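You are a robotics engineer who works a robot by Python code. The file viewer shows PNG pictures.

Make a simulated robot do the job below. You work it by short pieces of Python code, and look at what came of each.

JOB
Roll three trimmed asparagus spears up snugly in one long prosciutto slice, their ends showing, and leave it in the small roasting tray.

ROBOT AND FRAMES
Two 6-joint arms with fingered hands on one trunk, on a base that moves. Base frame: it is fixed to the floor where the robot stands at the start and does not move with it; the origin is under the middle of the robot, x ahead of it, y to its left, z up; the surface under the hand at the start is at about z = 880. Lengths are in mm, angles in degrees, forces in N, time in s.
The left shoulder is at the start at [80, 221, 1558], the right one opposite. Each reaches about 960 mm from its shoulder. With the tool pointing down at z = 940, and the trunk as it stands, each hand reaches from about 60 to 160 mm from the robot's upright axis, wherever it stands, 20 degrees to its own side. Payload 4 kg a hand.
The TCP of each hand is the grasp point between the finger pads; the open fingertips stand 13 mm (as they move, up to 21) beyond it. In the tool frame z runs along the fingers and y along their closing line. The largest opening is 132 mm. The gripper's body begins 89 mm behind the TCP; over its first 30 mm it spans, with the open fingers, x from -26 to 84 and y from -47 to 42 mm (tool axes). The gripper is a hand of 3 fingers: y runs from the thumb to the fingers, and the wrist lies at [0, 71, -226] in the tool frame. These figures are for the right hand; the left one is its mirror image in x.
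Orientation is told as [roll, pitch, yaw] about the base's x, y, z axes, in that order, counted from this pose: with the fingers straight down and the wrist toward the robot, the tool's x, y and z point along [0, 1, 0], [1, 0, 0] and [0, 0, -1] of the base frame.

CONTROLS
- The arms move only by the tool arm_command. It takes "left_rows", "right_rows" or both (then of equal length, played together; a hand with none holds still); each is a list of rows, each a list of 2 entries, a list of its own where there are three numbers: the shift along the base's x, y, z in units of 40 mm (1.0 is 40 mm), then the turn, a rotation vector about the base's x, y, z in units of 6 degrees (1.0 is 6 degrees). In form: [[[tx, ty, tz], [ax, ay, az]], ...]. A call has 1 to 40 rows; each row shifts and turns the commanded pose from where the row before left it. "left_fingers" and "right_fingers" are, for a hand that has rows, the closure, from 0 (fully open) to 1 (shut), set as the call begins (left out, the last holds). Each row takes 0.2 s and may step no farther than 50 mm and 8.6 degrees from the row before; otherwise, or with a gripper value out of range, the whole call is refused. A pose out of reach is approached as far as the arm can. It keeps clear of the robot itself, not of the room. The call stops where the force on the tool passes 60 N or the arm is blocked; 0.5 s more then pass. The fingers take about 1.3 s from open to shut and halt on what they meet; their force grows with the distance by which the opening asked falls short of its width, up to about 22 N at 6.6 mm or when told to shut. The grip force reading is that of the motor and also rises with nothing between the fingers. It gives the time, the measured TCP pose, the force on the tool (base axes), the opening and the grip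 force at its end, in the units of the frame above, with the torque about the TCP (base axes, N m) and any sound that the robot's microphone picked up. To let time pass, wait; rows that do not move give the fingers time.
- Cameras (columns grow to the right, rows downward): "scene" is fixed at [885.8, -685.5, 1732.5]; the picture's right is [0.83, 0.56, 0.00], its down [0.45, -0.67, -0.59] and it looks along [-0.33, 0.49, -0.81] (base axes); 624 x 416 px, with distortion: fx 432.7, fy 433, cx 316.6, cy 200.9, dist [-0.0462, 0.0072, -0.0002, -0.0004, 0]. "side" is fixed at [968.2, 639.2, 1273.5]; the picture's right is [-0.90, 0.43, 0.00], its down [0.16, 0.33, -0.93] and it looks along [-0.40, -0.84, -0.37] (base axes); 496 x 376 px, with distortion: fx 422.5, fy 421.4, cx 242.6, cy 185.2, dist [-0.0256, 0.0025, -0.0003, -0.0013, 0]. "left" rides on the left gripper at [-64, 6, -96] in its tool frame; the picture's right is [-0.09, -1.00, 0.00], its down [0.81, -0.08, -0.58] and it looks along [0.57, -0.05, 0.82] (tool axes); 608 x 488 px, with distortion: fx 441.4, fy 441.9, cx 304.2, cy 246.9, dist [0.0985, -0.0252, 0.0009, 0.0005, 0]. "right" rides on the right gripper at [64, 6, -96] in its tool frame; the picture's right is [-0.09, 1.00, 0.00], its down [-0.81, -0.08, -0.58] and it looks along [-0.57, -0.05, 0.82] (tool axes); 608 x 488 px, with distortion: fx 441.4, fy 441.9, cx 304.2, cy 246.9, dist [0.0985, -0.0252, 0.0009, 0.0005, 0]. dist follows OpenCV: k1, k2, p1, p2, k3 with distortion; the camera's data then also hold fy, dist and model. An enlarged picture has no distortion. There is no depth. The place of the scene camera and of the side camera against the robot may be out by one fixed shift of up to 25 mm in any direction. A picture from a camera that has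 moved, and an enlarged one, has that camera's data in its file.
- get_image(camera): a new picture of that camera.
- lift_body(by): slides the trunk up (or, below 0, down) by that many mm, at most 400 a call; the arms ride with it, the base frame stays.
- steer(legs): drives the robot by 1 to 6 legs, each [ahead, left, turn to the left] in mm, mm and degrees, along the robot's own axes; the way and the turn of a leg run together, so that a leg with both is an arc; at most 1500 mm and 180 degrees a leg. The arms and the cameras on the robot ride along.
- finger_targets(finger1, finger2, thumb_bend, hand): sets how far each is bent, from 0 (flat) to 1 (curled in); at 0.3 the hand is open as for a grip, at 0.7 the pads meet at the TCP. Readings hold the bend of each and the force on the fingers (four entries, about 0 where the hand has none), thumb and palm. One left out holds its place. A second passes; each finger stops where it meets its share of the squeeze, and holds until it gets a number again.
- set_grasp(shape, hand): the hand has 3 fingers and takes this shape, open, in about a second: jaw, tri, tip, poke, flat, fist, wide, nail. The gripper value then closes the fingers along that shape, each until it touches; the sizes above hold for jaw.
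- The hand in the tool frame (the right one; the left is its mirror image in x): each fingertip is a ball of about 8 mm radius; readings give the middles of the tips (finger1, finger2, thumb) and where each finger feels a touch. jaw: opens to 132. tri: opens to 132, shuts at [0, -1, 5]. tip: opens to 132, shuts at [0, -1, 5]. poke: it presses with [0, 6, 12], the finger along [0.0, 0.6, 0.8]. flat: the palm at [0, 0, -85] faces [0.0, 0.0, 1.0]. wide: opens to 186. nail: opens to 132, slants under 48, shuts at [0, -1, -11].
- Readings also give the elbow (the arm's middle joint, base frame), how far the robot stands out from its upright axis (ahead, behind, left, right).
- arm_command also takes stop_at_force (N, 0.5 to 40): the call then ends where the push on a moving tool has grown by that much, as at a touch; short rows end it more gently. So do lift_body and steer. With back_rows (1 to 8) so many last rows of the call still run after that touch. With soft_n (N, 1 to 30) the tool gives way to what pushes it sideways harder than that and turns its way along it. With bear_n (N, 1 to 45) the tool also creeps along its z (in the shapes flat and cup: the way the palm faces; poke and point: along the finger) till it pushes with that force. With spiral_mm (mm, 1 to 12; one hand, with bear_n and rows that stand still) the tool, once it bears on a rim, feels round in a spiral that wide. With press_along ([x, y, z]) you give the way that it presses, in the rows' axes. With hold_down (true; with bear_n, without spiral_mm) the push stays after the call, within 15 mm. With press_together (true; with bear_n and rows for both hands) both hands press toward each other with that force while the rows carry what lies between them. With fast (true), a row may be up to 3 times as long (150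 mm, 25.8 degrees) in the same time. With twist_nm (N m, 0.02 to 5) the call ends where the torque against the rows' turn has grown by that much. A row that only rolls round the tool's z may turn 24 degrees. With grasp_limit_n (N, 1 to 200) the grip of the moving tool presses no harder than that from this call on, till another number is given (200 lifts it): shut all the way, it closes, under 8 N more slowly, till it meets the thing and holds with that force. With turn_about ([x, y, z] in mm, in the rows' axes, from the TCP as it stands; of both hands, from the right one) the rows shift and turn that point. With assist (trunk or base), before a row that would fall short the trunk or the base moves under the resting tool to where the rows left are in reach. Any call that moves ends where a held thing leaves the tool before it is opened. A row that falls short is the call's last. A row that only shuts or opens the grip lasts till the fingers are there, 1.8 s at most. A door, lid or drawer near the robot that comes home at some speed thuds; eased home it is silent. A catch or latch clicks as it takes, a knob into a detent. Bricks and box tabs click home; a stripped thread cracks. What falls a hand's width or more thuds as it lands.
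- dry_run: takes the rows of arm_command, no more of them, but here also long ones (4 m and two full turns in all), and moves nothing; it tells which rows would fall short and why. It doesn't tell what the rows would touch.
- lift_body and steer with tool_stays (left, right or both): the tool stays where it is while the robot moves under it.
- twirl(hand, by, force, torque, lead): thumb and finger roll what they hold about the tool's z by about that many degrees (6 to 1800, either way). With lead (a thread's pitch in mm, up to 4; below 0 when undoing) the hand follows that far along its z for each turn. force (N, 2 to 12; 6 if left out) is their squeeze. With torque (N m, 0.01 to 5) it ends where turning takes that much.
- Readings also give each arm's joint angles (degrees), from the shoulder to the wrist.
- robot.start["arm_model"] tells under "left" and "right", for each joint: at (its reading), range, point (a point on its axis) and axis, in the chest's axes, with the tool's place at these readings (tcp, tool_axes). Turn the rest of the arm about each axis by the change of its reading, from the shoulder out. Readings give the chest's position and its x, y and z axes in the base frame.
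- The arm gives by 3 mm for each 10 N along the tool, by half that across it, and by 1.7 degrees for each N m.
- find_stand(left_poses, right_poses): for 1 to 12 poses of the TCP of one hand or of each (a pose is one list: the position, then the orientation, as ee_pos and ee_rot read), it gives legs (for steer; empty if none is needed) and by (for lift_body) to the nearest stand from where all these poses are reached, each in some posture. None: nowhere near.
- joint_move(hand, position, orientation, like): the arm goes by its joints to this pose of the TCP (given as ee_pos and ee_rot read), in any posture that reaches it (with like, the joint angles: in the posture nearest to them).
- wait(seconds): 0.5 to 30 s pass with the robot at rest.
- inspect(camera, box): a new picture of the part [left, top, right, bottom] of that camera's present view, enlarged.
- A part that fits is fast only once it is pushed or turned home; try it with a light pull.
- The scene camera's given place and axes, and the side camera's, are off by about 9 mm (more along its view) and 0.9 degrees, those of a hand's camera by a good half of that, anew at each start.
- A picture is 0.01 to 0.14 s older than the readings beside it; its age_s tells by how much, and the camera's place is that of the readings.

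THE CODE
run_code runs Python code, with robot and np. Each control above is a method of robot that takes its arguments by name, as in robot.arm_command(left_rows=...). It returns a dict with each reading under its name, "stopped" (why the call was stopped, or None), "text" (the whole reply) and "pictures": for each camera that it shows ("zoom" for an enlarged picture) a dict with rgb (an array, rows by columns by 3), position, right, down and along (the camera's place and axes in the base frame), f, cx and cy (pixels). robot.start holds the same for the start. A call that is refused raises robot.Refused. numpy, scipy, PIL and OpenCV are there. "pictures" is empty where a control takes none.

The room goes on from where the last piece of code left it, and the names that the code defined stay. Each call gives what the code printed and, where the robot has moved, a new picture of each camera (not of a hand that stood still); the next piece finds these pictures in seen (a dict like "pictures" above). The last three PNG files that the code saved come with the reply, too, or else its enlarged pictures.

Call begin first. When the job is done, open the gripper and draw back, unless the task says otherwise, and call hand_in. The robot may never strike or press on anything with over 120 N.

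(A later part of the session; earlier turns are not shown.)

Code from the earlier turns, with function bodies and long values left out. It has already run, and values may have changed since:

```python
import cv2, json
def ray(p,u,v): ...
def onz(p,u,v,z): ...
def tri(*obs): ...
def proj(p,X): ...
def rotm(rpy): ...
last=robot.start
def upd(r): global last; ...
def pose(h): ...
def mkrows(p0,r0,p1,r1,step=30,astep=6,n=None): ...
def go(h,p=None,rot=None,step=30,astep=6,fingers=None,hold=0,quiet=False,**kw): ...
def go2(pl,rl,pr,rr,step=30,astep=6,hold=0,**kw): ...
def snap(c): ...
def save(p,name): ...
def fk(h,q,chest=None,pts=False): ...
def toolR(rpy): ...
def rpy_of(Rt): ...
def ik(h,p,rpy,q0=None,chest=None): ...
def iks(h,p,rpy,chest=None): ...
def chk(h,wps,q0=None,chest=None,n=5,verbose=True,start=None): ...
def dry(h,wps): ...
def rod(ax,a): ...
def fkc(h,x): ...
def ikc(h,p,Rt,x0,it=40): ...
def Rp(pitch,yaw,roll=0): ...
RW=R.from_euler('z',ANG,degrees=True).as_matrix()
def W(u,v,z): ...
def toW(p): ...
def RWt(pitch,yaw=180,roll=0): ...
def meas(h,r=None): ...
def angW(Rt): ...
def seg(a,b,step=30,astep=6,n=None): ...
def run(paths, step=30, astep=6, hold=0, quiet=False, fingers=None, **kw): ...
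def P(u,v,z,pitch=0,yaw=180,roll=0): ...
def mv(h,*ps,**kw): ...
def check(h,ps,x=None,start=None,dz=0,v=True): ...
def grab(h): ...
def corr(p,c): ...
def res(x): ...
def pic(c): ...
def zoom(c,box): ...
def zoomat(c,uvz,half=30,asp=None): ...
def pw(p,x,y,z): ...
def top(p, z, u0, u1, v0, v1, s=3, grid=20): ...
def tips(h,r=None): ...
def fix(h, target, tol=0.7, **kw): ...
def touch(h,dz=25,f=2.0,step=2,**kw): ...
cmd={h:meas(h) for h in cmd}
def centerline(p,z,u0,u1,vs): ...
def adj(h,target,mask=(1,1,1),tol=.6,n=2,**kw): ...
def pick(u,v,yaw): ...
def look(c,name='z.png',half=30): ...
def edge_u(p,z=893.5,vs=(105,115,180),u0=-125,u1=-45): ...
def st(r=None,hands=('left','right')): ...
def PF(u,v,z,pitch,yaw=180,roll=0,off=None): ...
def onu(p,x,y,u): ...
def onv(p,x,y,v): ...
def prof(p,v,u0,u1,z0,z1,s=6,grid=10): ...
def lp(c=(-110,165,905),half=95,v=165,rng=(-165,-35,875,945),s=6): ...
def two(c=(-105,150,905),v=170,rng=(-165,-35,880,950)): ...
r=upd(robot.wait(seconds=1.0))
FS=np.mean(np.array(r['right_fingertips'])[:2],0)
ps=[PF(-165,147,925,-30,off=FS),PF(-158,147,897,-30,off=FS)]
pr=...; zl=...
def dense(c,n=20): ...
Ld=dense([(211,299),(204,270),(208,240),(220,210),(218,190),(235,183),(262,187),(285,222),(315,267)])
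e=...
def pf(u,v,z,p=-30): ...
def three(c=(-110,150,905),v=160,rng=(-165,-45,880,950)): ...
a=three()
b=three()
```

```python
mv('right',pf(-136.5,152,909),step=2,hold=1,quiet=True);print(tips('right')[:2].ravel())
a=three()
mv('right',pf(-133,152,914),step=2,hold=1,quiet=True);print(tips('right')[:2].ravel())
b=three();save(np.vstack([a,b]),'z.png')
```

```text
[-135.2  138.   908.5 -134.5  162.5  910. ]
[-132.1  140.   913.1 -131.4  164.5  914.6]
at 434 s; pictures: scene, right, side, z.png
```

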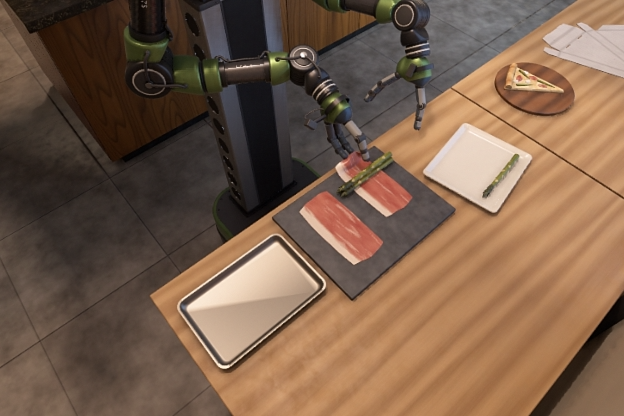

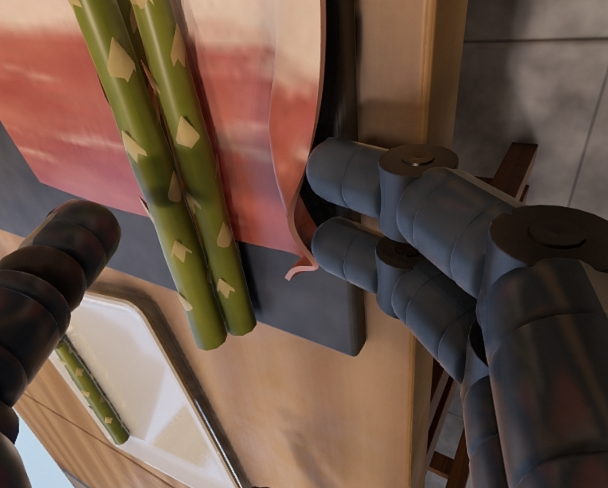

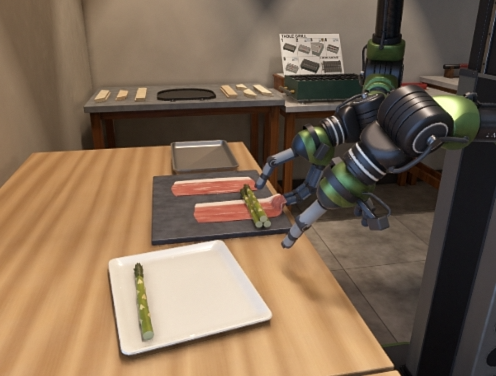

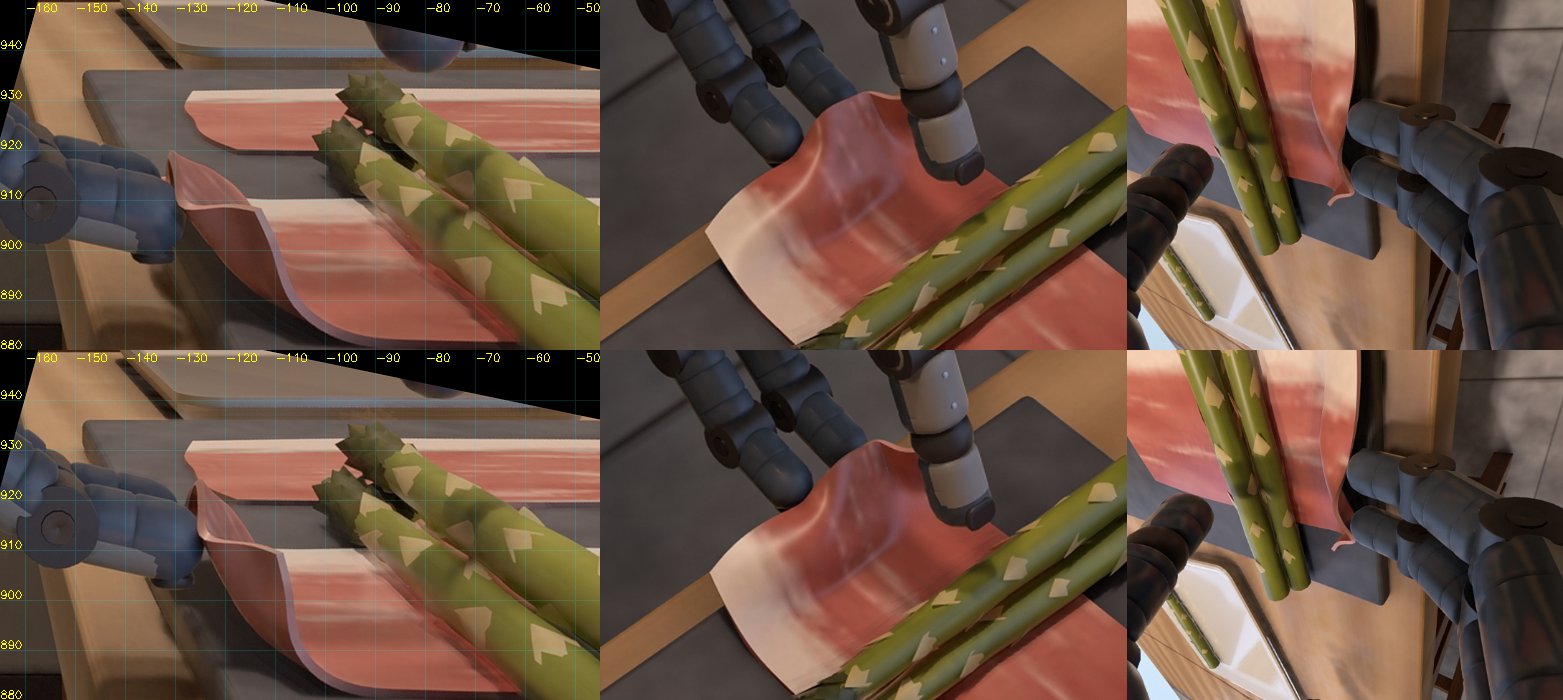

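```python
r=upd(robot.finger_targets(thumb_bend=.62,hand='right'));r=upd(robot.wait(seconds=.5));print(r['right_fingertips'],r['right_bend'])
a=three()
r=upd(robot.finger_targets(thumb_bend=.85,hand='right'));r=upd(robot.wait(seconds=.5));print(r['right_fingertips'],r['right_bend']);st(hands=['right'])
b=three();save(np.vstack([a,b]),'z.png')
```

```text
[[12.3, 9.9, 6.4], [-12.2, 8.6, 5.4], [0.4, -23.8, 3.9]] [0.68, 0.69, 0.62]
[[11.8, 11.6, 6.2], [-11.7, 11.5, 6.6], [-0.1, 7.8, -5.7]] [0.67, 0.67, 0.84]
R uvz [-126.7  152.3  923.7] pyr [-30.1 179.8  -0.1] F [-0.   1.3  0.5] w 2.6 gf 0.0 ff [0.0, 0.1, 0.0, 0.0, 0.0, 0.0] | cmd [-127.9  152.   923.7]
at 438 s; pictures: scene, right, side, z.png
```

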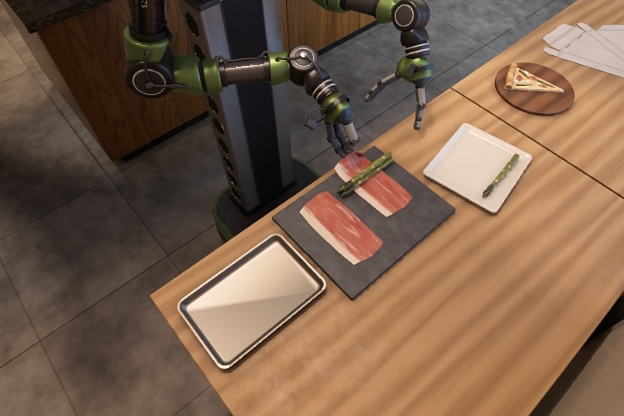

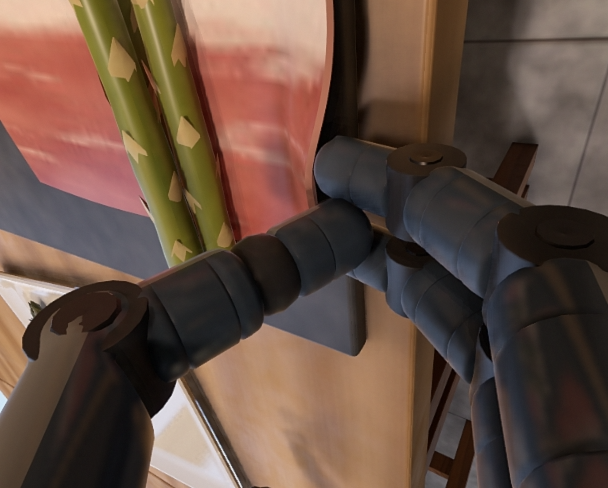

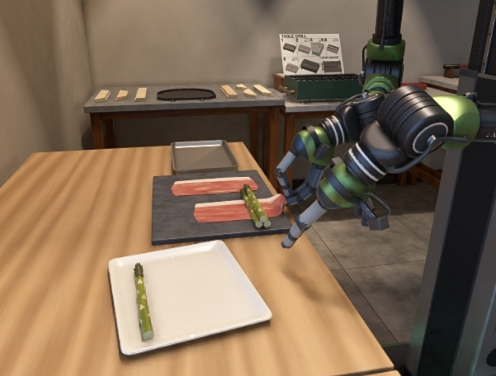

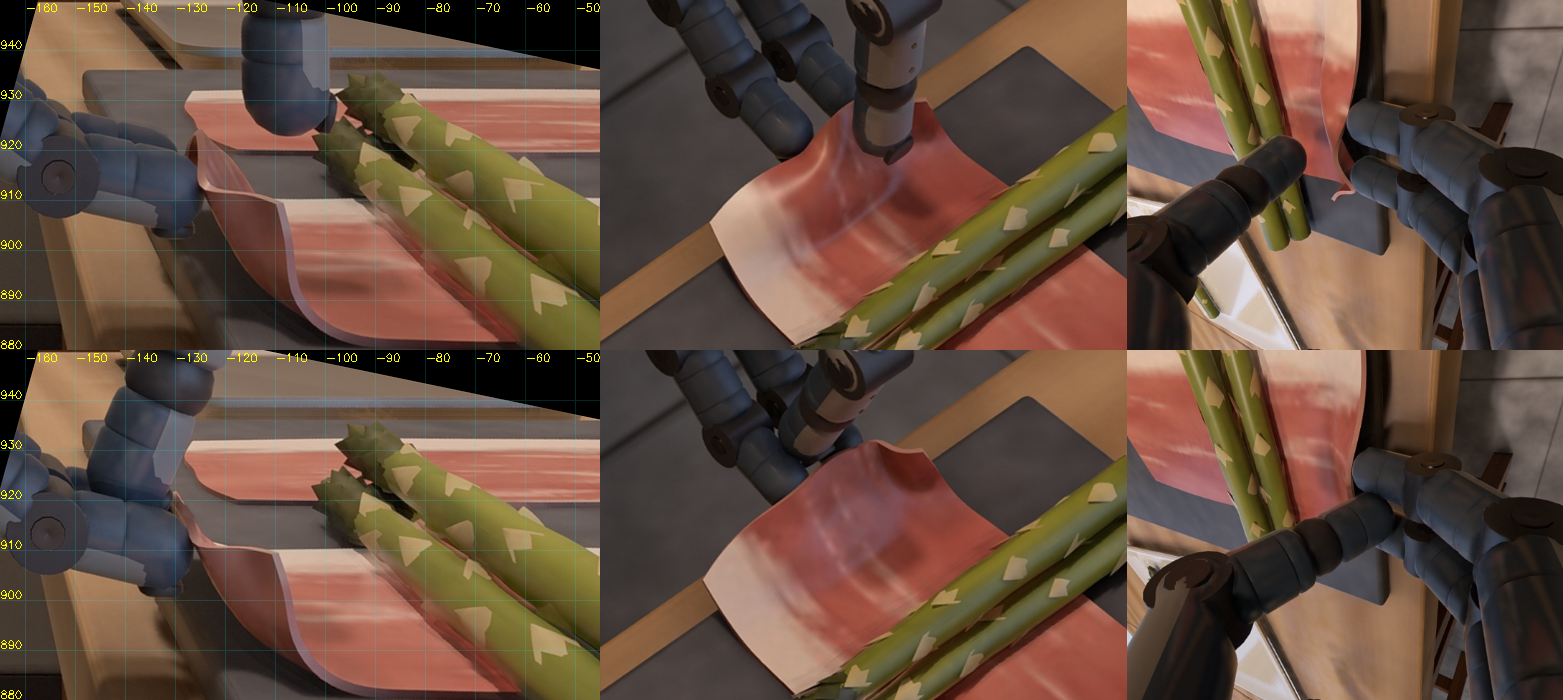

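```python
mv('right',pf(-123,152,921),step=2,hold=1,quiet=True);print(tips('right')[:2].ravel())
a=three(rng=(-150,-30,885,955))
mv('right',pf(-112,152,928),step=2,hold=1,quiet=True);print(tips('right')[:2].ravel())
b=three(rng=(-150,-30,885,955));save(np.vstack([a,b]),'z.png')
```

```text
[-124.6  139.3  920.7 -124.2  162.8  920.4]
[-113.5  138.5  926.2 -113.1  162.   925.9]
at 441 s; pictures: scene, right, side, z.png
```

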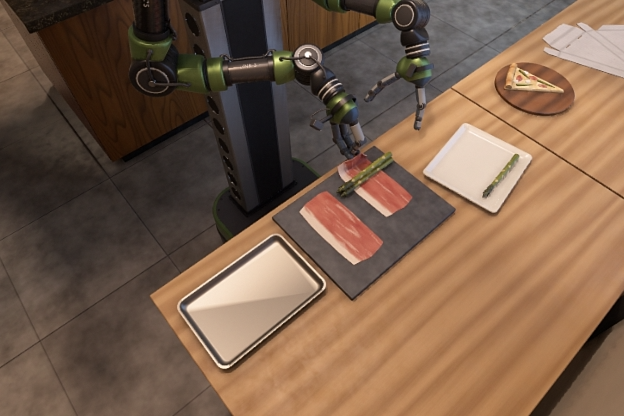

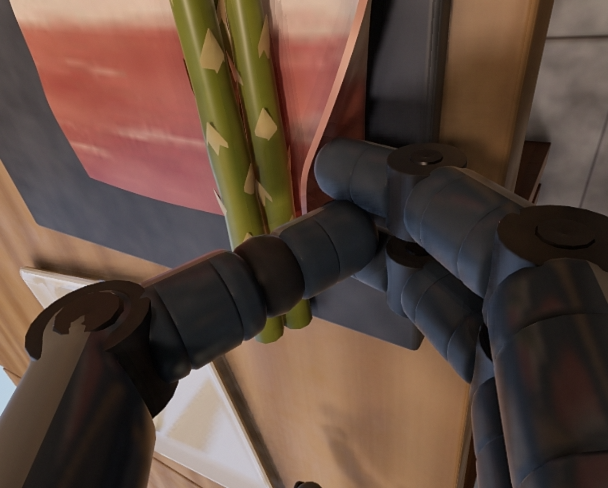

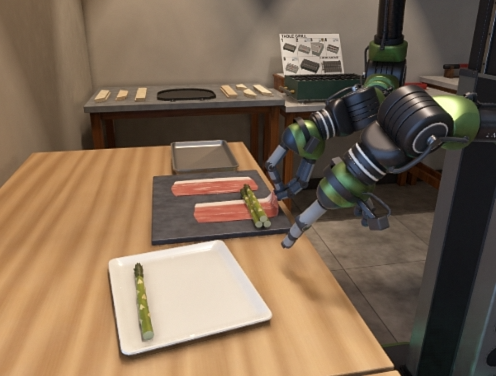

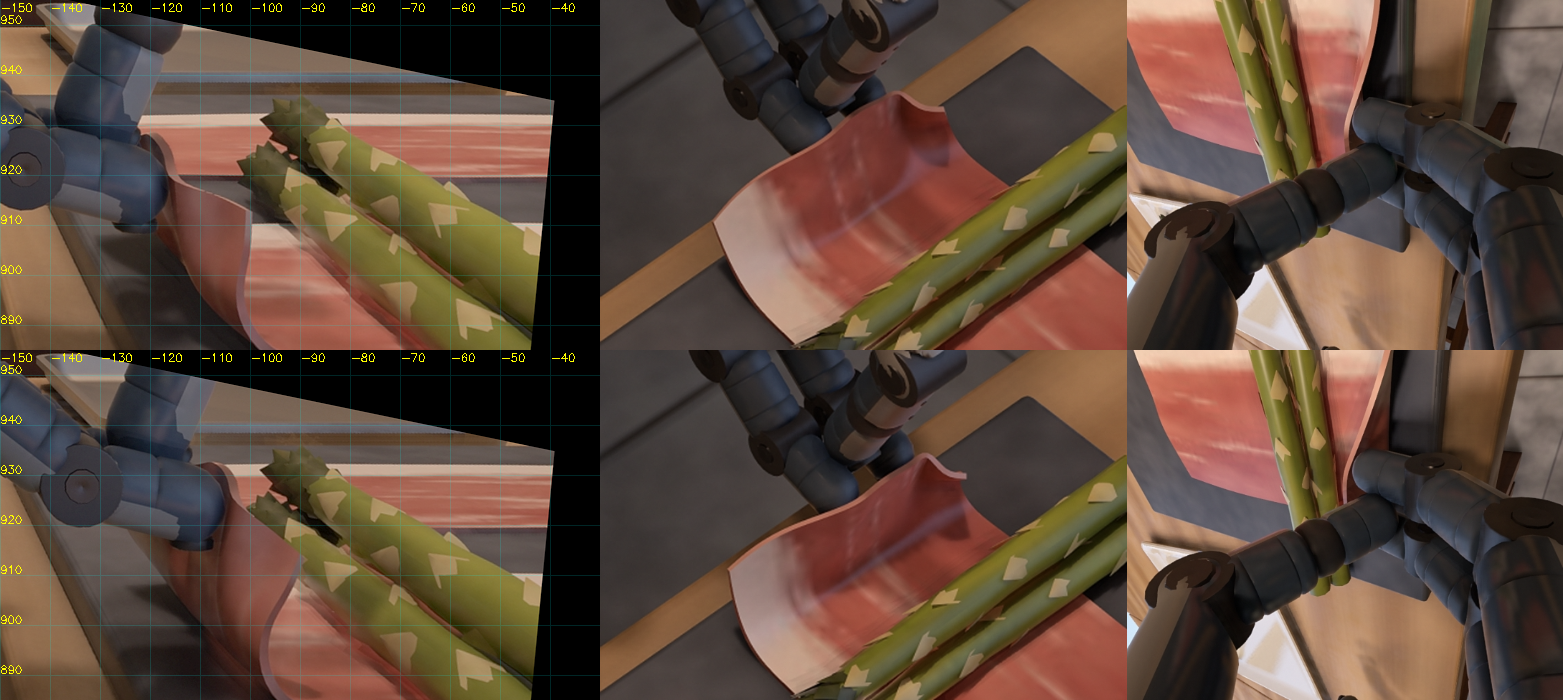

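```python
mv('right',pf(-104,152,933),step=2,hold=1,quiet=True);print(tips('right')[:2].ravel())
a=three(c=(-95,150,910),rng=(-150,-30,885,955))
mv('right',pf(-96,152,936),step=2,hold=1,quiet=True);print(tips('right')[:2].ravel())
b=three(c=(-95,150,910),rng=(-150,-30,885,955));save(np.vstack([a,b]),'z.png')
```

```text
[-105.3  139.3  931.  -105.   162.8  930.7]
[-98.  139.3 934.3 -97.6 162.8 934. ]
at 444 s; pictures: scene, right, side, z.png
```

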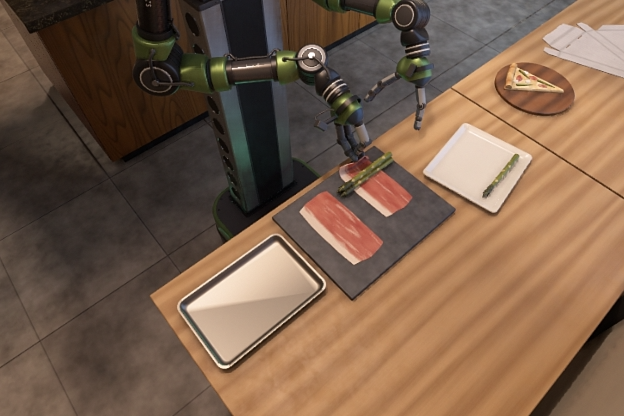

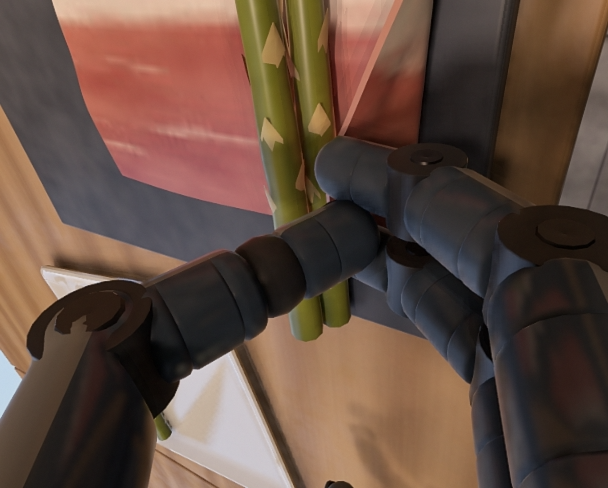

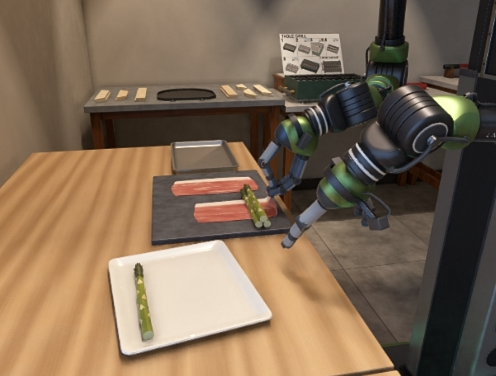

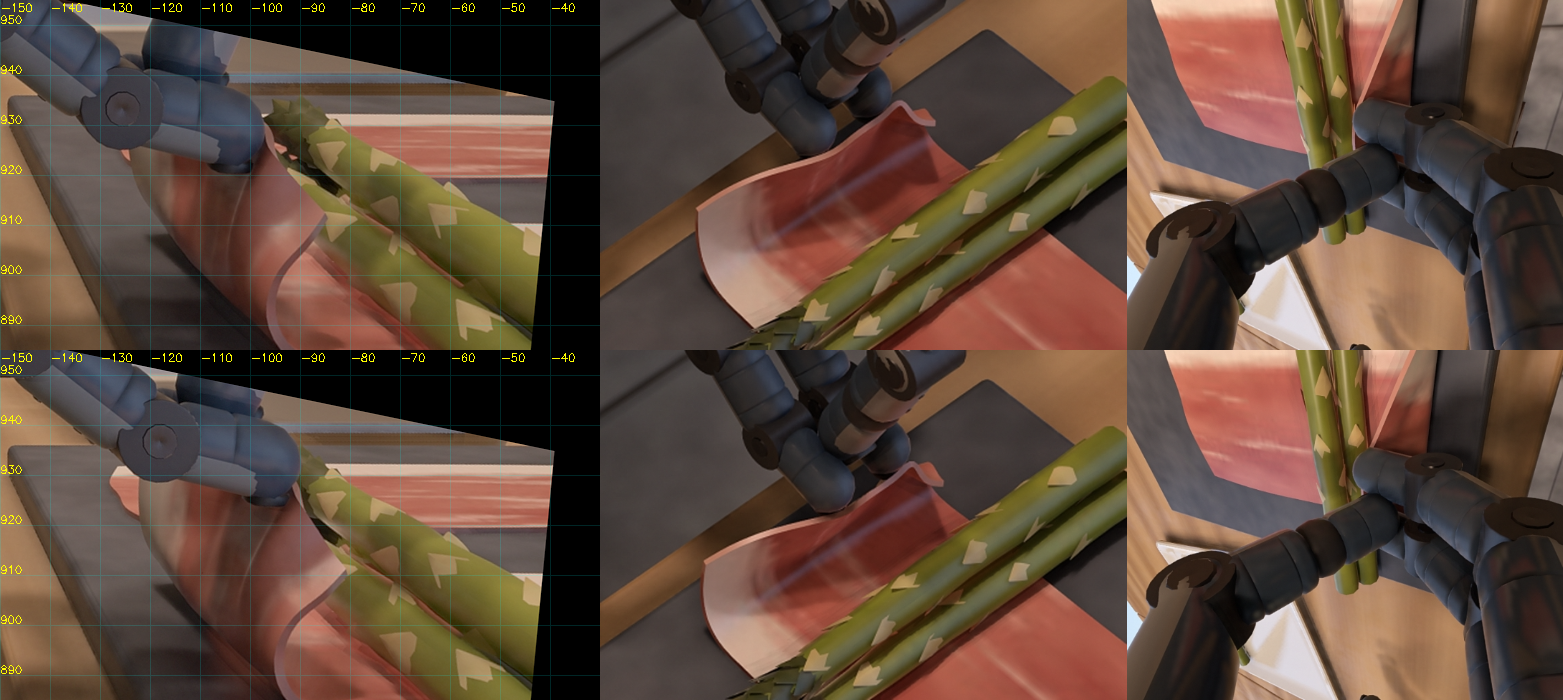

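```python
mv('right',pf(-104,152,931),pf(-113,152,925),step=2,hold=1,quiet=True);print(tips('right')[:2].ravel())
a=three(c=(-95,150,910),rng=(-150,-30,885,955))
mv('right',pf(-122,152,920),step=2,hold=1,quiet=True);print(tips('right')[:2].ravel())
b=three(c=(-95,150,910),rng=(-150,-30,885,955));save(np.vstack([a,b]),'z.png')
```

```text
[-114.7  139.1  922.7 -114.3  162.6  922.4]
[-122.2  139.8  918.9 -121.8  163.3  918.6]
at 448 s; pictures: scene, right, side, z.png
```

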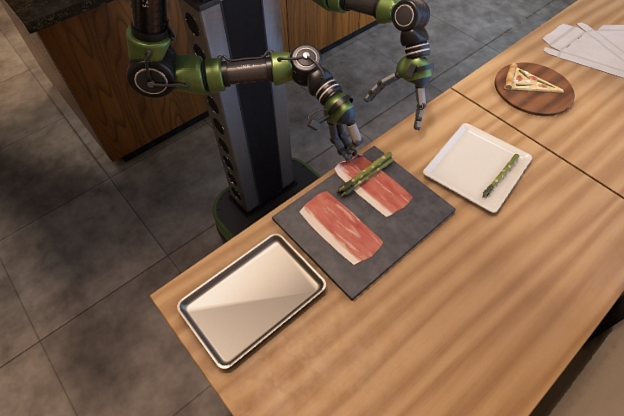

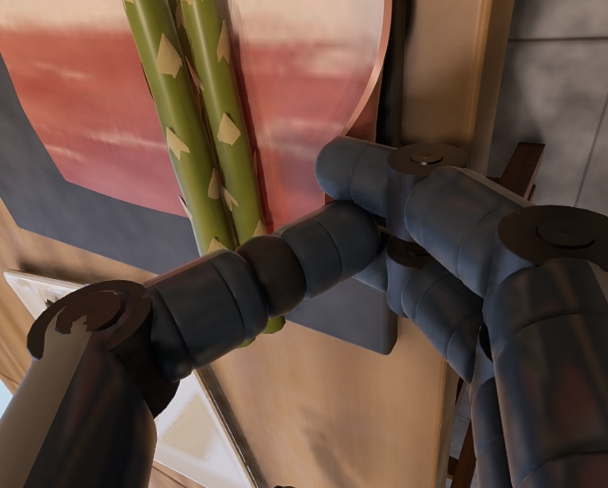

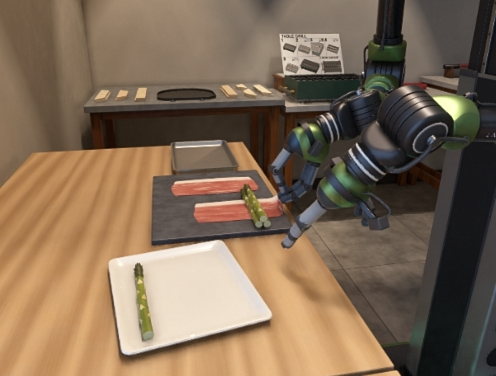

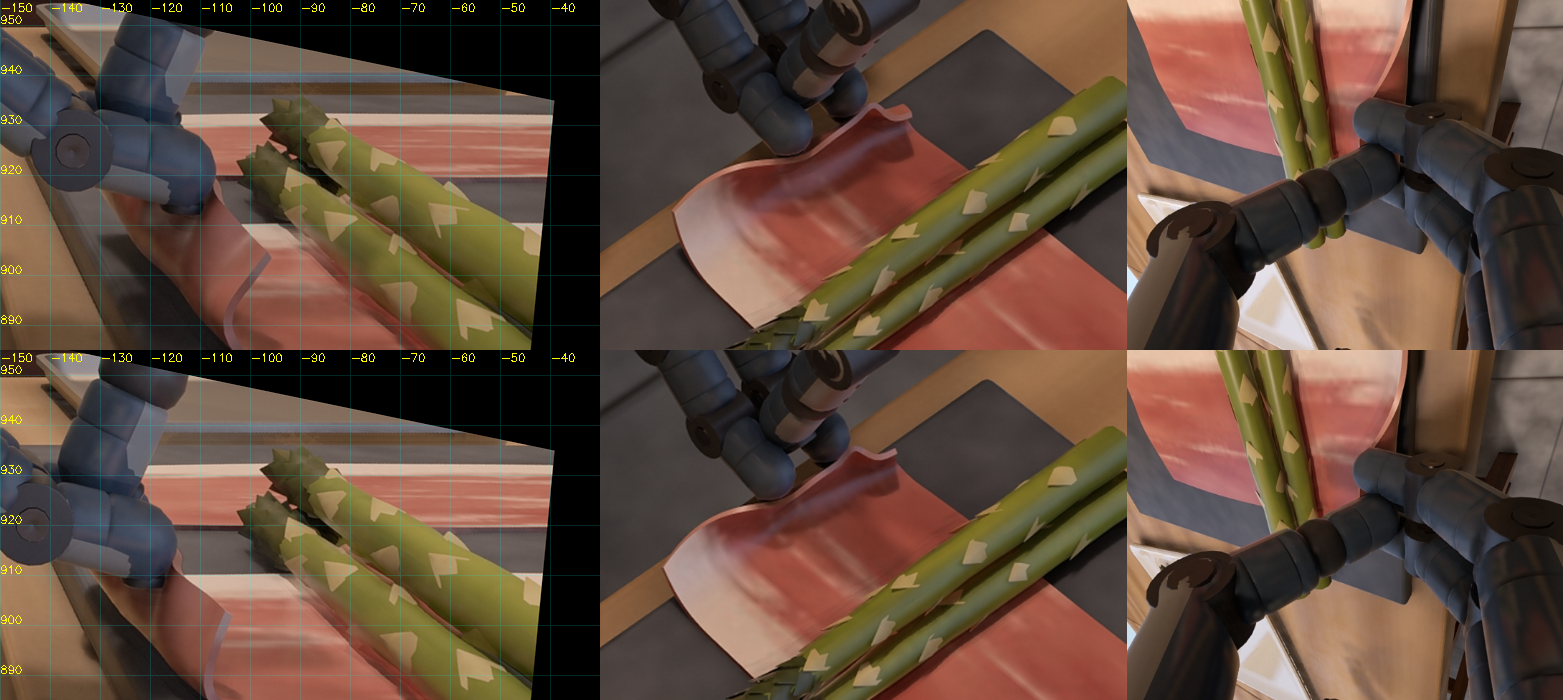

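```python
mv('right',pf(-113,152,923),pf(-104,152,928),pf(-92,152,932),step=2,hold=1,quiet=True);print(tips('right')[:2].ravel())
a=three(c=(-85,150,910),rng=(-140,-20,885,955))
mv('right',pf(-80,152,934),step=2,hold=1,quiet=True);print(tips('right')[:2].ravel())
b=three(c=(-85,150,910),rng=(-140,-20,885,955));save(np.vstack([a,b]),'z.png')
```

```text
[-93.5 139.6 931.5 -93.2 163.1 931.2]
[-81.1 139.9 933.3 -80.7 163.4 933. ]
at 454 s; pictures: scene, right, side, z.png
```

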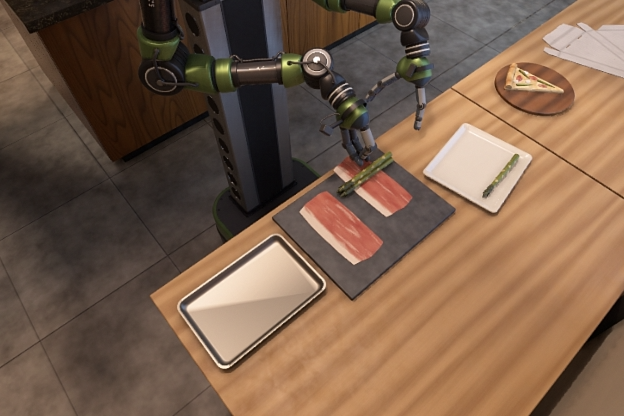

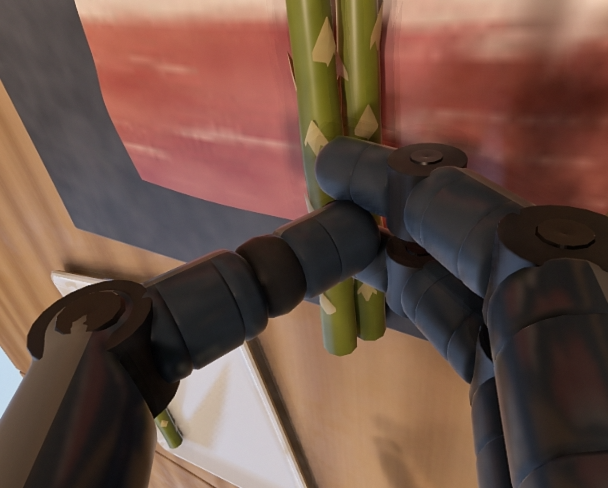

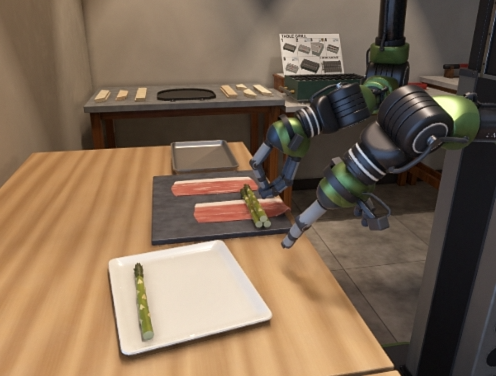

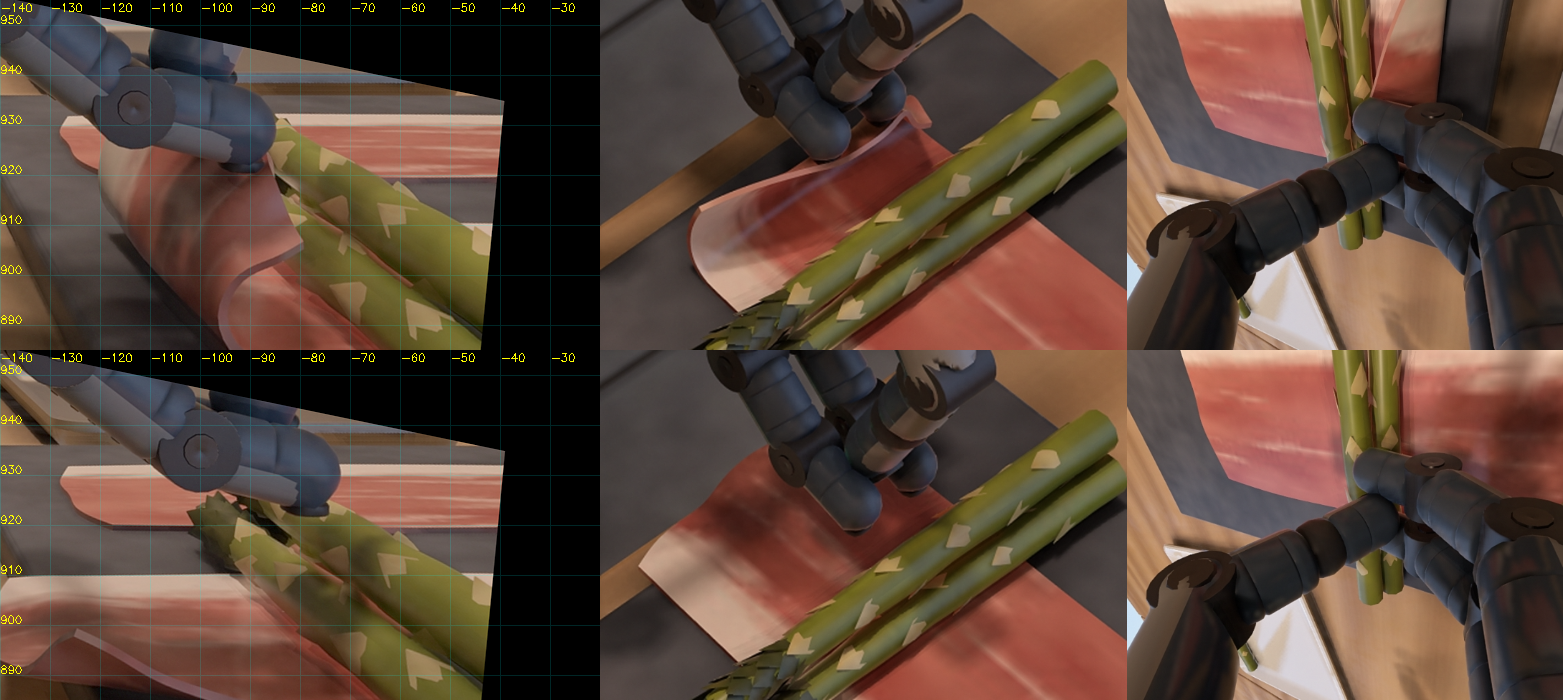

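```python
mv('right',pf(-100,152,950),pf(-150,152,955),step=10,quiet=True)
def ft(h='right',**k):
    r=upd(robot.finger_targets(hand=h,**k));r=upd(robot.wait(seconds=.5));return np.array(r[h+'_fingertips'])
FK_={};TK={}
ft(thumb_bend=.35)
for b in (.6,.66,.72,.76,.8,.84,.9):
    t=ft(finger1=b,finger2=b);FK_[b]=t[:2].mean(0);print('f',b,t[:2].mean(0),last['right_bend'])
ft(finger1=.5,finger2=.5)
for b in (.45,.56,.6,.64,.68,.72,.76,.85,1.):
    t=ft(thumb_bend=b);TK[b]=t[2];print('t',b,t[2],last['right_bend'])
ft(thumb_bend=.4);t=ft(finger1=.8,finger2=.8)
for b in (.58,.62,.64,.66,.68):
    t=ft(thumb_bend=b);print(b,t.ravel(),np.linalg.norm(t[:2]-t[2],axis=1),last['right_finger forces'],last['right_finger_force'])
save(zoomat('left',(-140,152,955),90),'z.png')
```

```text
f 0.6 [ 0.2 24.5  4.7] [0.6, 0.6, 0.36]
f 0.66 [-0.4 14.9  4.9] [0.66, 0.66, 0.36]
f 0.72 [-0.4  3.8  2.8] [0.72, 0.72, 0.36]
f 0.76 [-0.1 -1.6 -1.9] [0.76, 0.76, 0.36]
f 0.8 [-0.2 -7.8 -8.3] [0.8, 0.8, 0.36]
f 0.84 [  0.1 -13.1 -15. ] [0.84, 0.84, 0.36]
f 0.9 [  0.6 -18.3 -25.1] [0.9, 0.9, 0.36]
t 0.45 [  0.  -51.4   5.8] [0.5, 0.5, 0.44]
t 0.56 [  0.8 -31.9   4.7] [0.5, 0.5, 0.57]
t 0.6 [  0.3 -25.4   5.6] [0.5, 0.5, 0.61]
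t 0.64 [  0.5 -18.6   5.2] [0.5, 0.5, 0.64]
t 0.68 [  0.7 -13.    5.3] [0.5, 0.5, 0.69]
t 0.72 [ 0.4 -6.2  2.2] [0.5, 0.5, 0.72]
t 0.76 [ 0.4 -0.3  0.3] [0.5, 0.5, 0.76]
t 0.85 [-0.5 12.5 -7.6] [0.5, 0.5, 0.85]
t 1.0 [  0.3  27.5 -25.8] [0.5, 0.5, 1.0]
0.58 [ 11.8  -8.1  -8.8 -12.   -7.9  -7.    0.5 -30.9   4.5] [28.7 28.6] [0.0, 0.0, 0.1, 0.0, 0.0, 0.1] 0.1
0.62 [ 11.8  -8.1  -8.8 -12.   -7.9  -7.   -0.2 -22.6   3.4] [22.4 21.5] [0.0, 0.0, 0.0, 0.1, 0.0, 0.0] 0.1
0.64 [ 11.8  -8.1  -8.8 -12.   -7.9  -7.    0.1 -19.    3.8] [20.4 19.7] [0.0, 0.1, 0.0, 0.1, 0.0, 0.0] 0.1
0.66 [ 11.8  -8.1  -8.8 -12.   -7.9  -7.    0.4 -17.6   3.8] [19.5 19.1] [0.0, 0.0, 0.1, 0.0, 0.0, 0.0] 0.0
0.68 [ 11.8  -8.1  -8.8 -11.8  -7.1  -8.2   0.2 -14.2   4.7] [18.8 19. ] [0.1, 0.1, 0.0, 0.0, 0.0, 0.0] 0.1
at 495 s; pictures: scene, right, side, z.png
```

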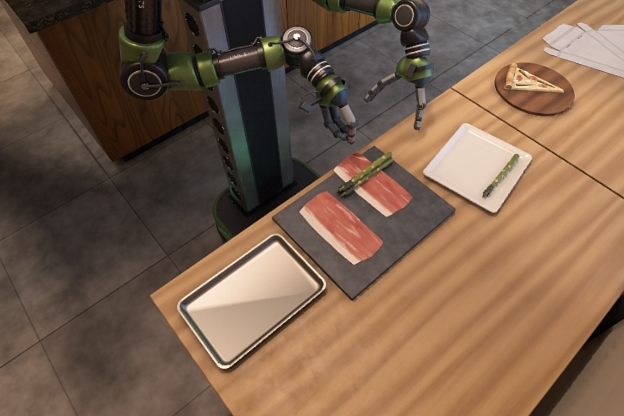

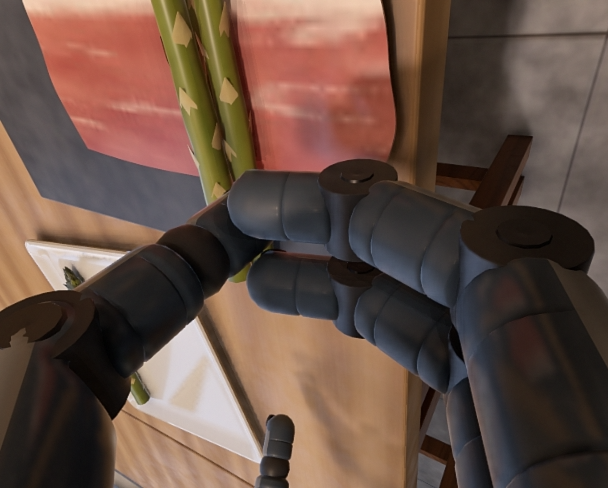

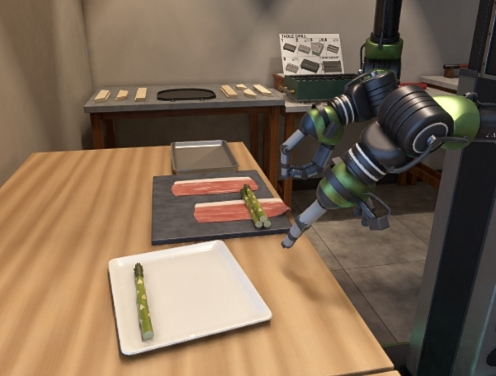

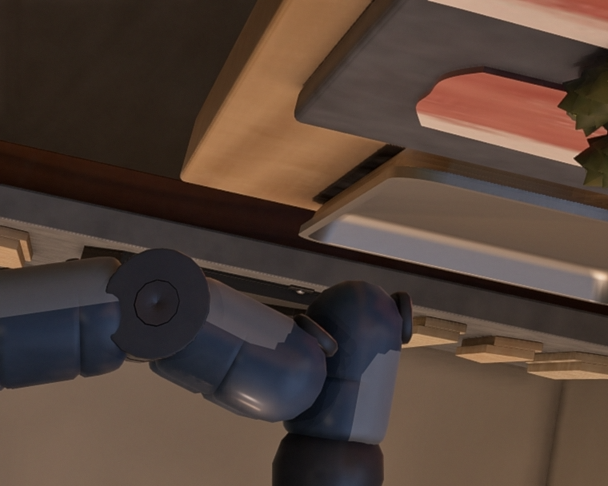

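```python
ft(thumb_bend=.38);t=ft(finger1=.58,finger2=.58);FS=t[:2].mean(0);print(FS)
ps=[pf(-165,152,925,-35),pf(-157,152,896,-35)]
print(check('right',ps,v=False)[1])
mv('right',ps[0],quiet=True,step=12);mv('right',ps[1],step=6,hold=1,quiet=True)
mv('right',pf(-154,152,890.5,-35),step=3,hold=1,quiet=True);adj('right',pf(-153,152,890,-35));print(tips('right').ravel())
mv('right',pf(-143,152,889.5,-35),step=1.5,hold=1,stop_at_force=6);print(tips('right')[:2].ravel())
mv('right',pf(-141,152,894,-35),pf(-138.5,152,902,-35),pf(-136.5,152,909,-35),step=2,hold=1,quiet=True);print(tips('right')[:2].ravel())
a=three()
ft(finger1=.65,finger2=.65);print(tips('right')[:2].ravel())
b=three();save(np.vstack([a,b]),'z.png')
```

```text
[ 0.2 23.7  4.9]
0.06919249566163715
[-157.4  140.3  886.2 -158.3  164.1  885.7  -84.2  152.1  937.7]
R uvz [-128.2  152.6  907.3] pyr [-34.3 179.9   0.1] F [-4.6  0.4  1.2] w 76.8 gf 1.7 ff [2.1, 2.1, 0.0, 0.0, 0.0, 0.0] | cmd [-128.2  152.6  907.3]
STOPPED stopped in row 8 (right hand): the force on the tool changed by as much as was asked; the commanded pose now l
  > right_touch: [[11.3, 28.8, 15.1], [-12.3, 28.9, 15.1], -]
[-148.   140.4  885.4 -148.4  164.9  886. ]
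R uvz [-121.4  151.7  917.4] pyr [-35.1 179.7   0.1] F [-0.5 -0.3  0. ] w 74.7 gf 0.0 ff [0.0, 0.1, 0.0, 0.0, 0.0, 0.0] | cmd [-121.4  151.7  917.4]
STOPPED stopped in row 8 (right hand): the held thing left the tool; the commanded pose is now the measured one
[-140.2  139.8  896.2 -140.2  163.5  897.6]
[-131.6  139.7  904.5 -132.8  163.6  903.3]
at 510 s; pictures: scene, right, side, z.png
```

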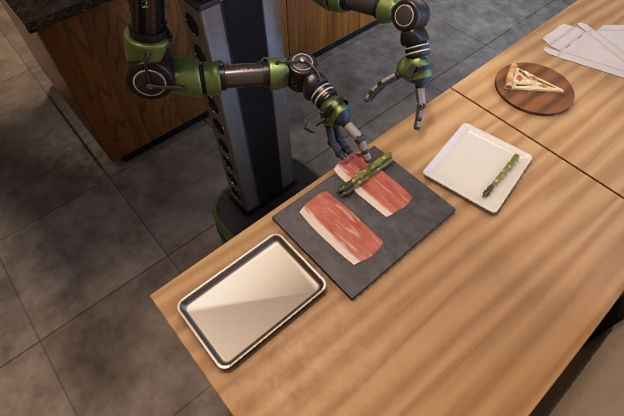

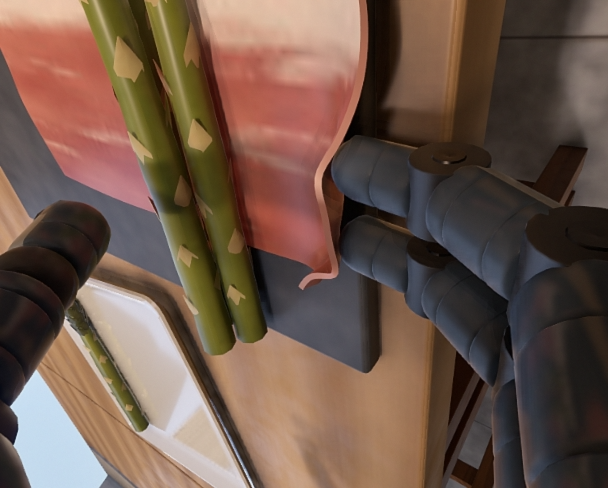

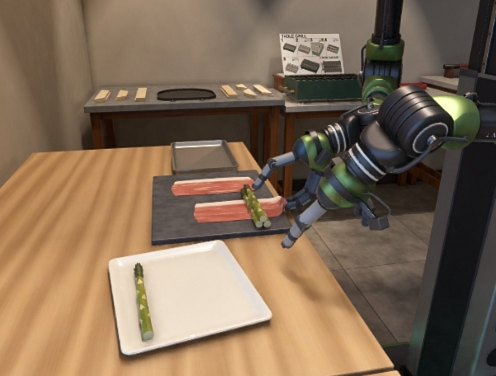

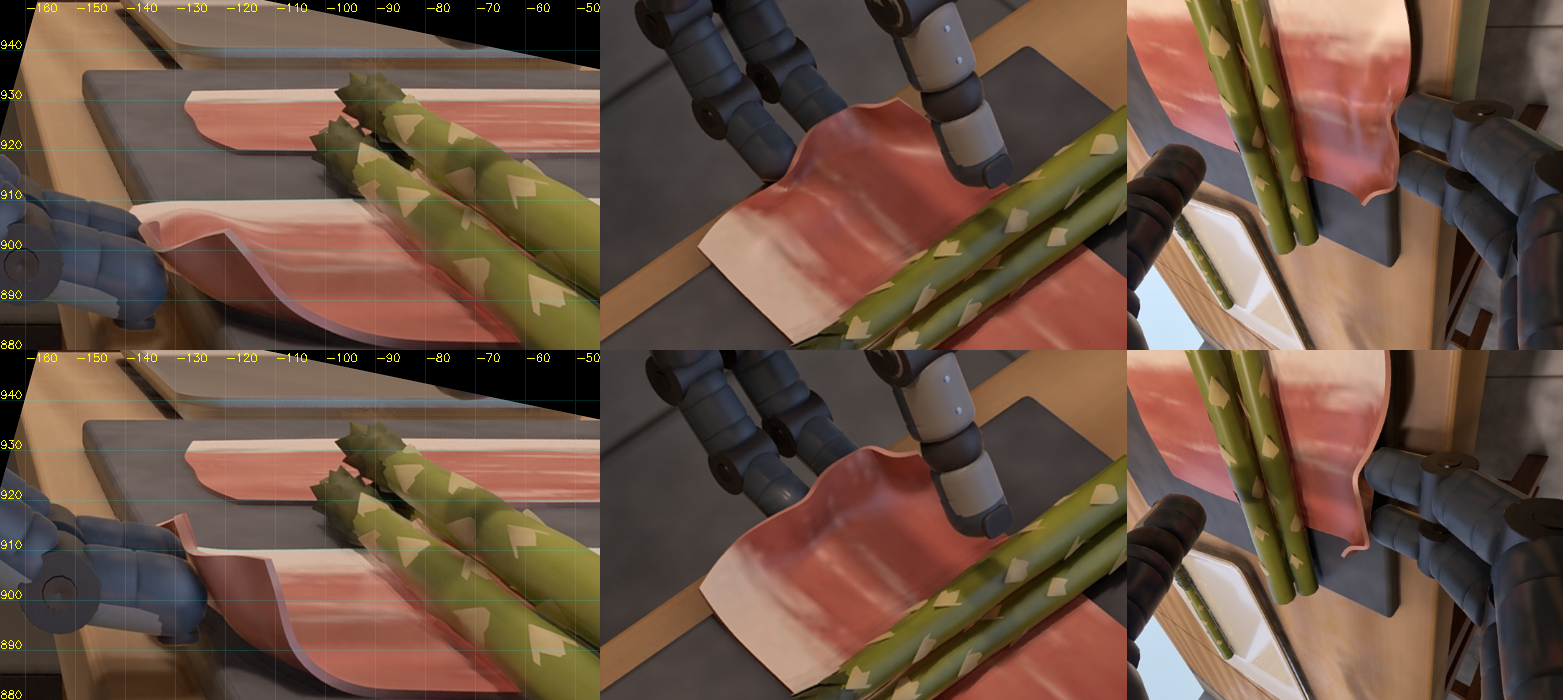

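```python
def rel(h,du=0,dv=0,dz=0,**kw): return mv(h,(cmd[h][0]+RW@[du,dv,dz],cmd[h][1]),**kw)
rel('right',du=-3,dz=1,step=2,quiet=True)
ft(finger1=.73,finger2=.73);upd(robot.wait(seconds=.5));print(tips('right').ravel(),last['right_fingertips'])
a=three(rng=(-150,-30,885,955))
ft(thumb_bend=.62);upd(robot.wait(seconds=.5));print(tips('right').ravel())
b=three(rng=(-150,-30,885,955));save(np.vstack([a,b]),'z.png')
```

```text
[-125.6  142.6  914.7 -124.1  165.1  914.6  -71.1  153.6  949.1] [[10.8, 3.2, 1.3], [-11.7, 2.1, 2.3], [-0.5, -61.1, 4.5]]
[-125.6  142.6  914.7 -124.1  165.1  914.6 -102.8  152.9  928.4]
at 515 s; pictures: scene, right, side, z.png
```

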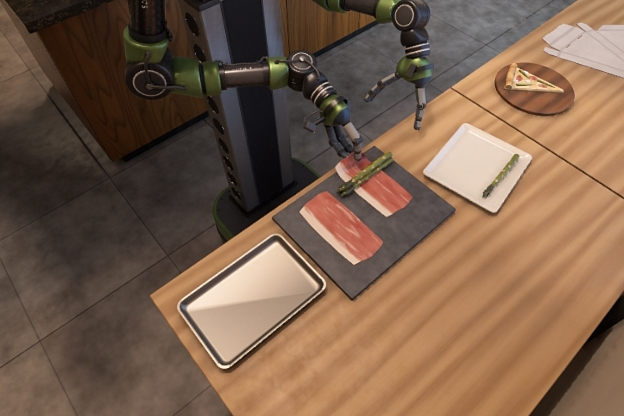

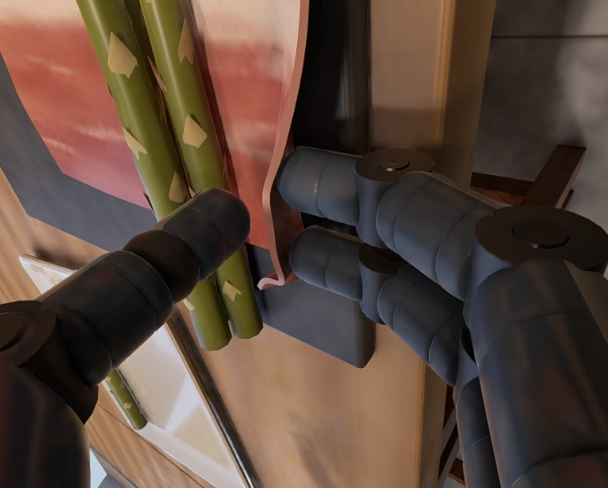

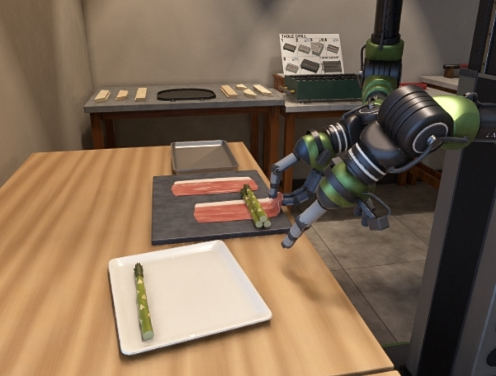

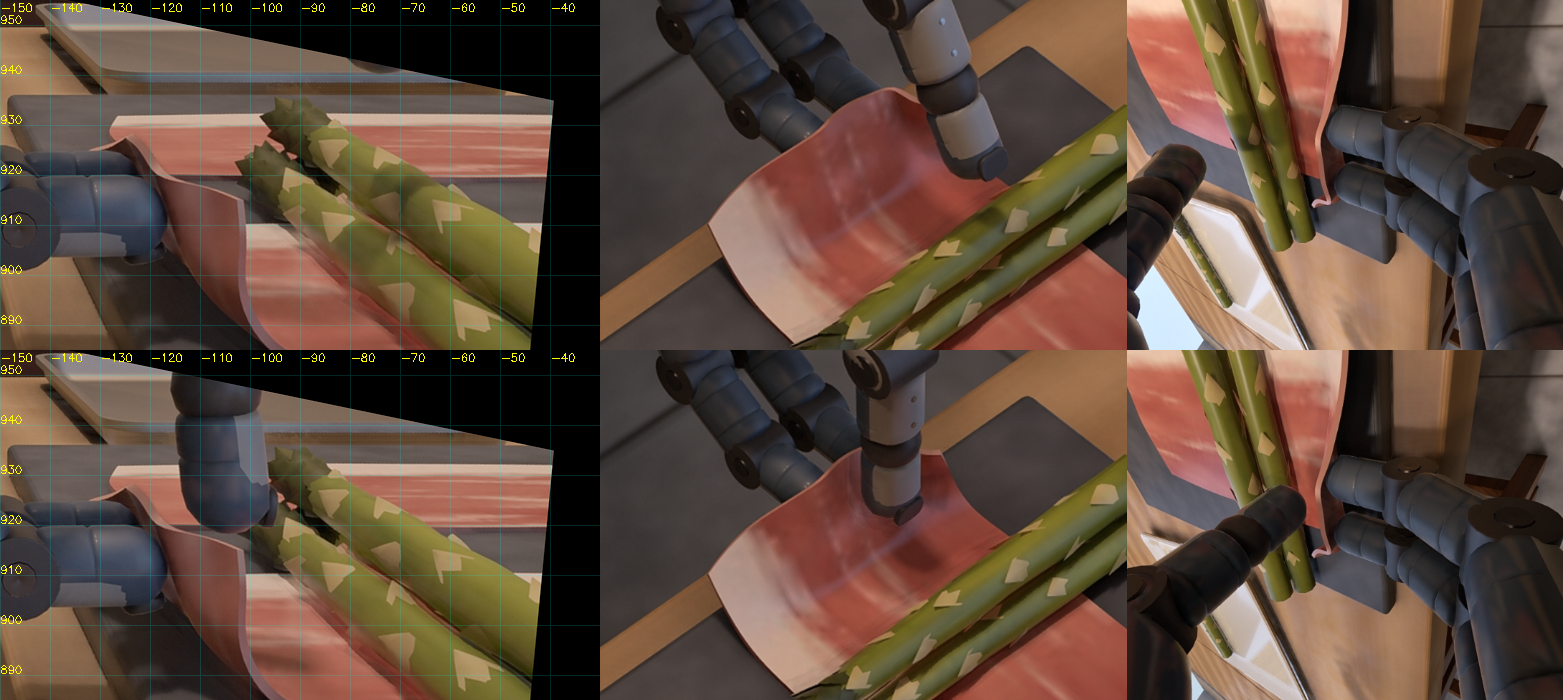

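```python
t=ft(thumb_bend=.725);upd(robot.wait(seconds=.5));t=np.array(last['right_fingertips']);print(t.ravel(),np.linalg.norm(t[:2]-t[2],axis=1),last['right_bend']);st(hands=['right'])
FS=t[:2].mean(0);print(tips('right').ravel())
a=three(rng=(-150,-30,885,955))
mv('right',pf(-116,153,926,-30),pf(-108,153,936,-25),step=2.5,astep=2,hold=1,quiet=True);print(tips('right').ravel())
b=three(rng=(-150,-30,885,955));save(np.vstack([a,b]),'z.png')
```

```text
[ 12.    4.1   1.4 -12.8   4.4   1.8  -0.2  -8.9   4.4] [18.1 18.5] [0.72, 0.72, 0.7]
R uvz [-123.7  153.4  917.6] pyr [-35.1 179.7   0.1] F [ 0.1 -0.2 -0.2] w 2.6 gf 0.0 ff [0.0, 0.1, 0.0, 0.1, 0.0, 0.0] | cmd [-124.4  151.7  918.4]
[-126.3  141.4  914.  -126.2  166.2  913.7 -113.9  153.6  919.1]
[-105.8  141.   935.7 -105.9  165.8  935.2  -92.8  153.2  938.5]
at 520 s; pictures: scene, right, side, z.png
```

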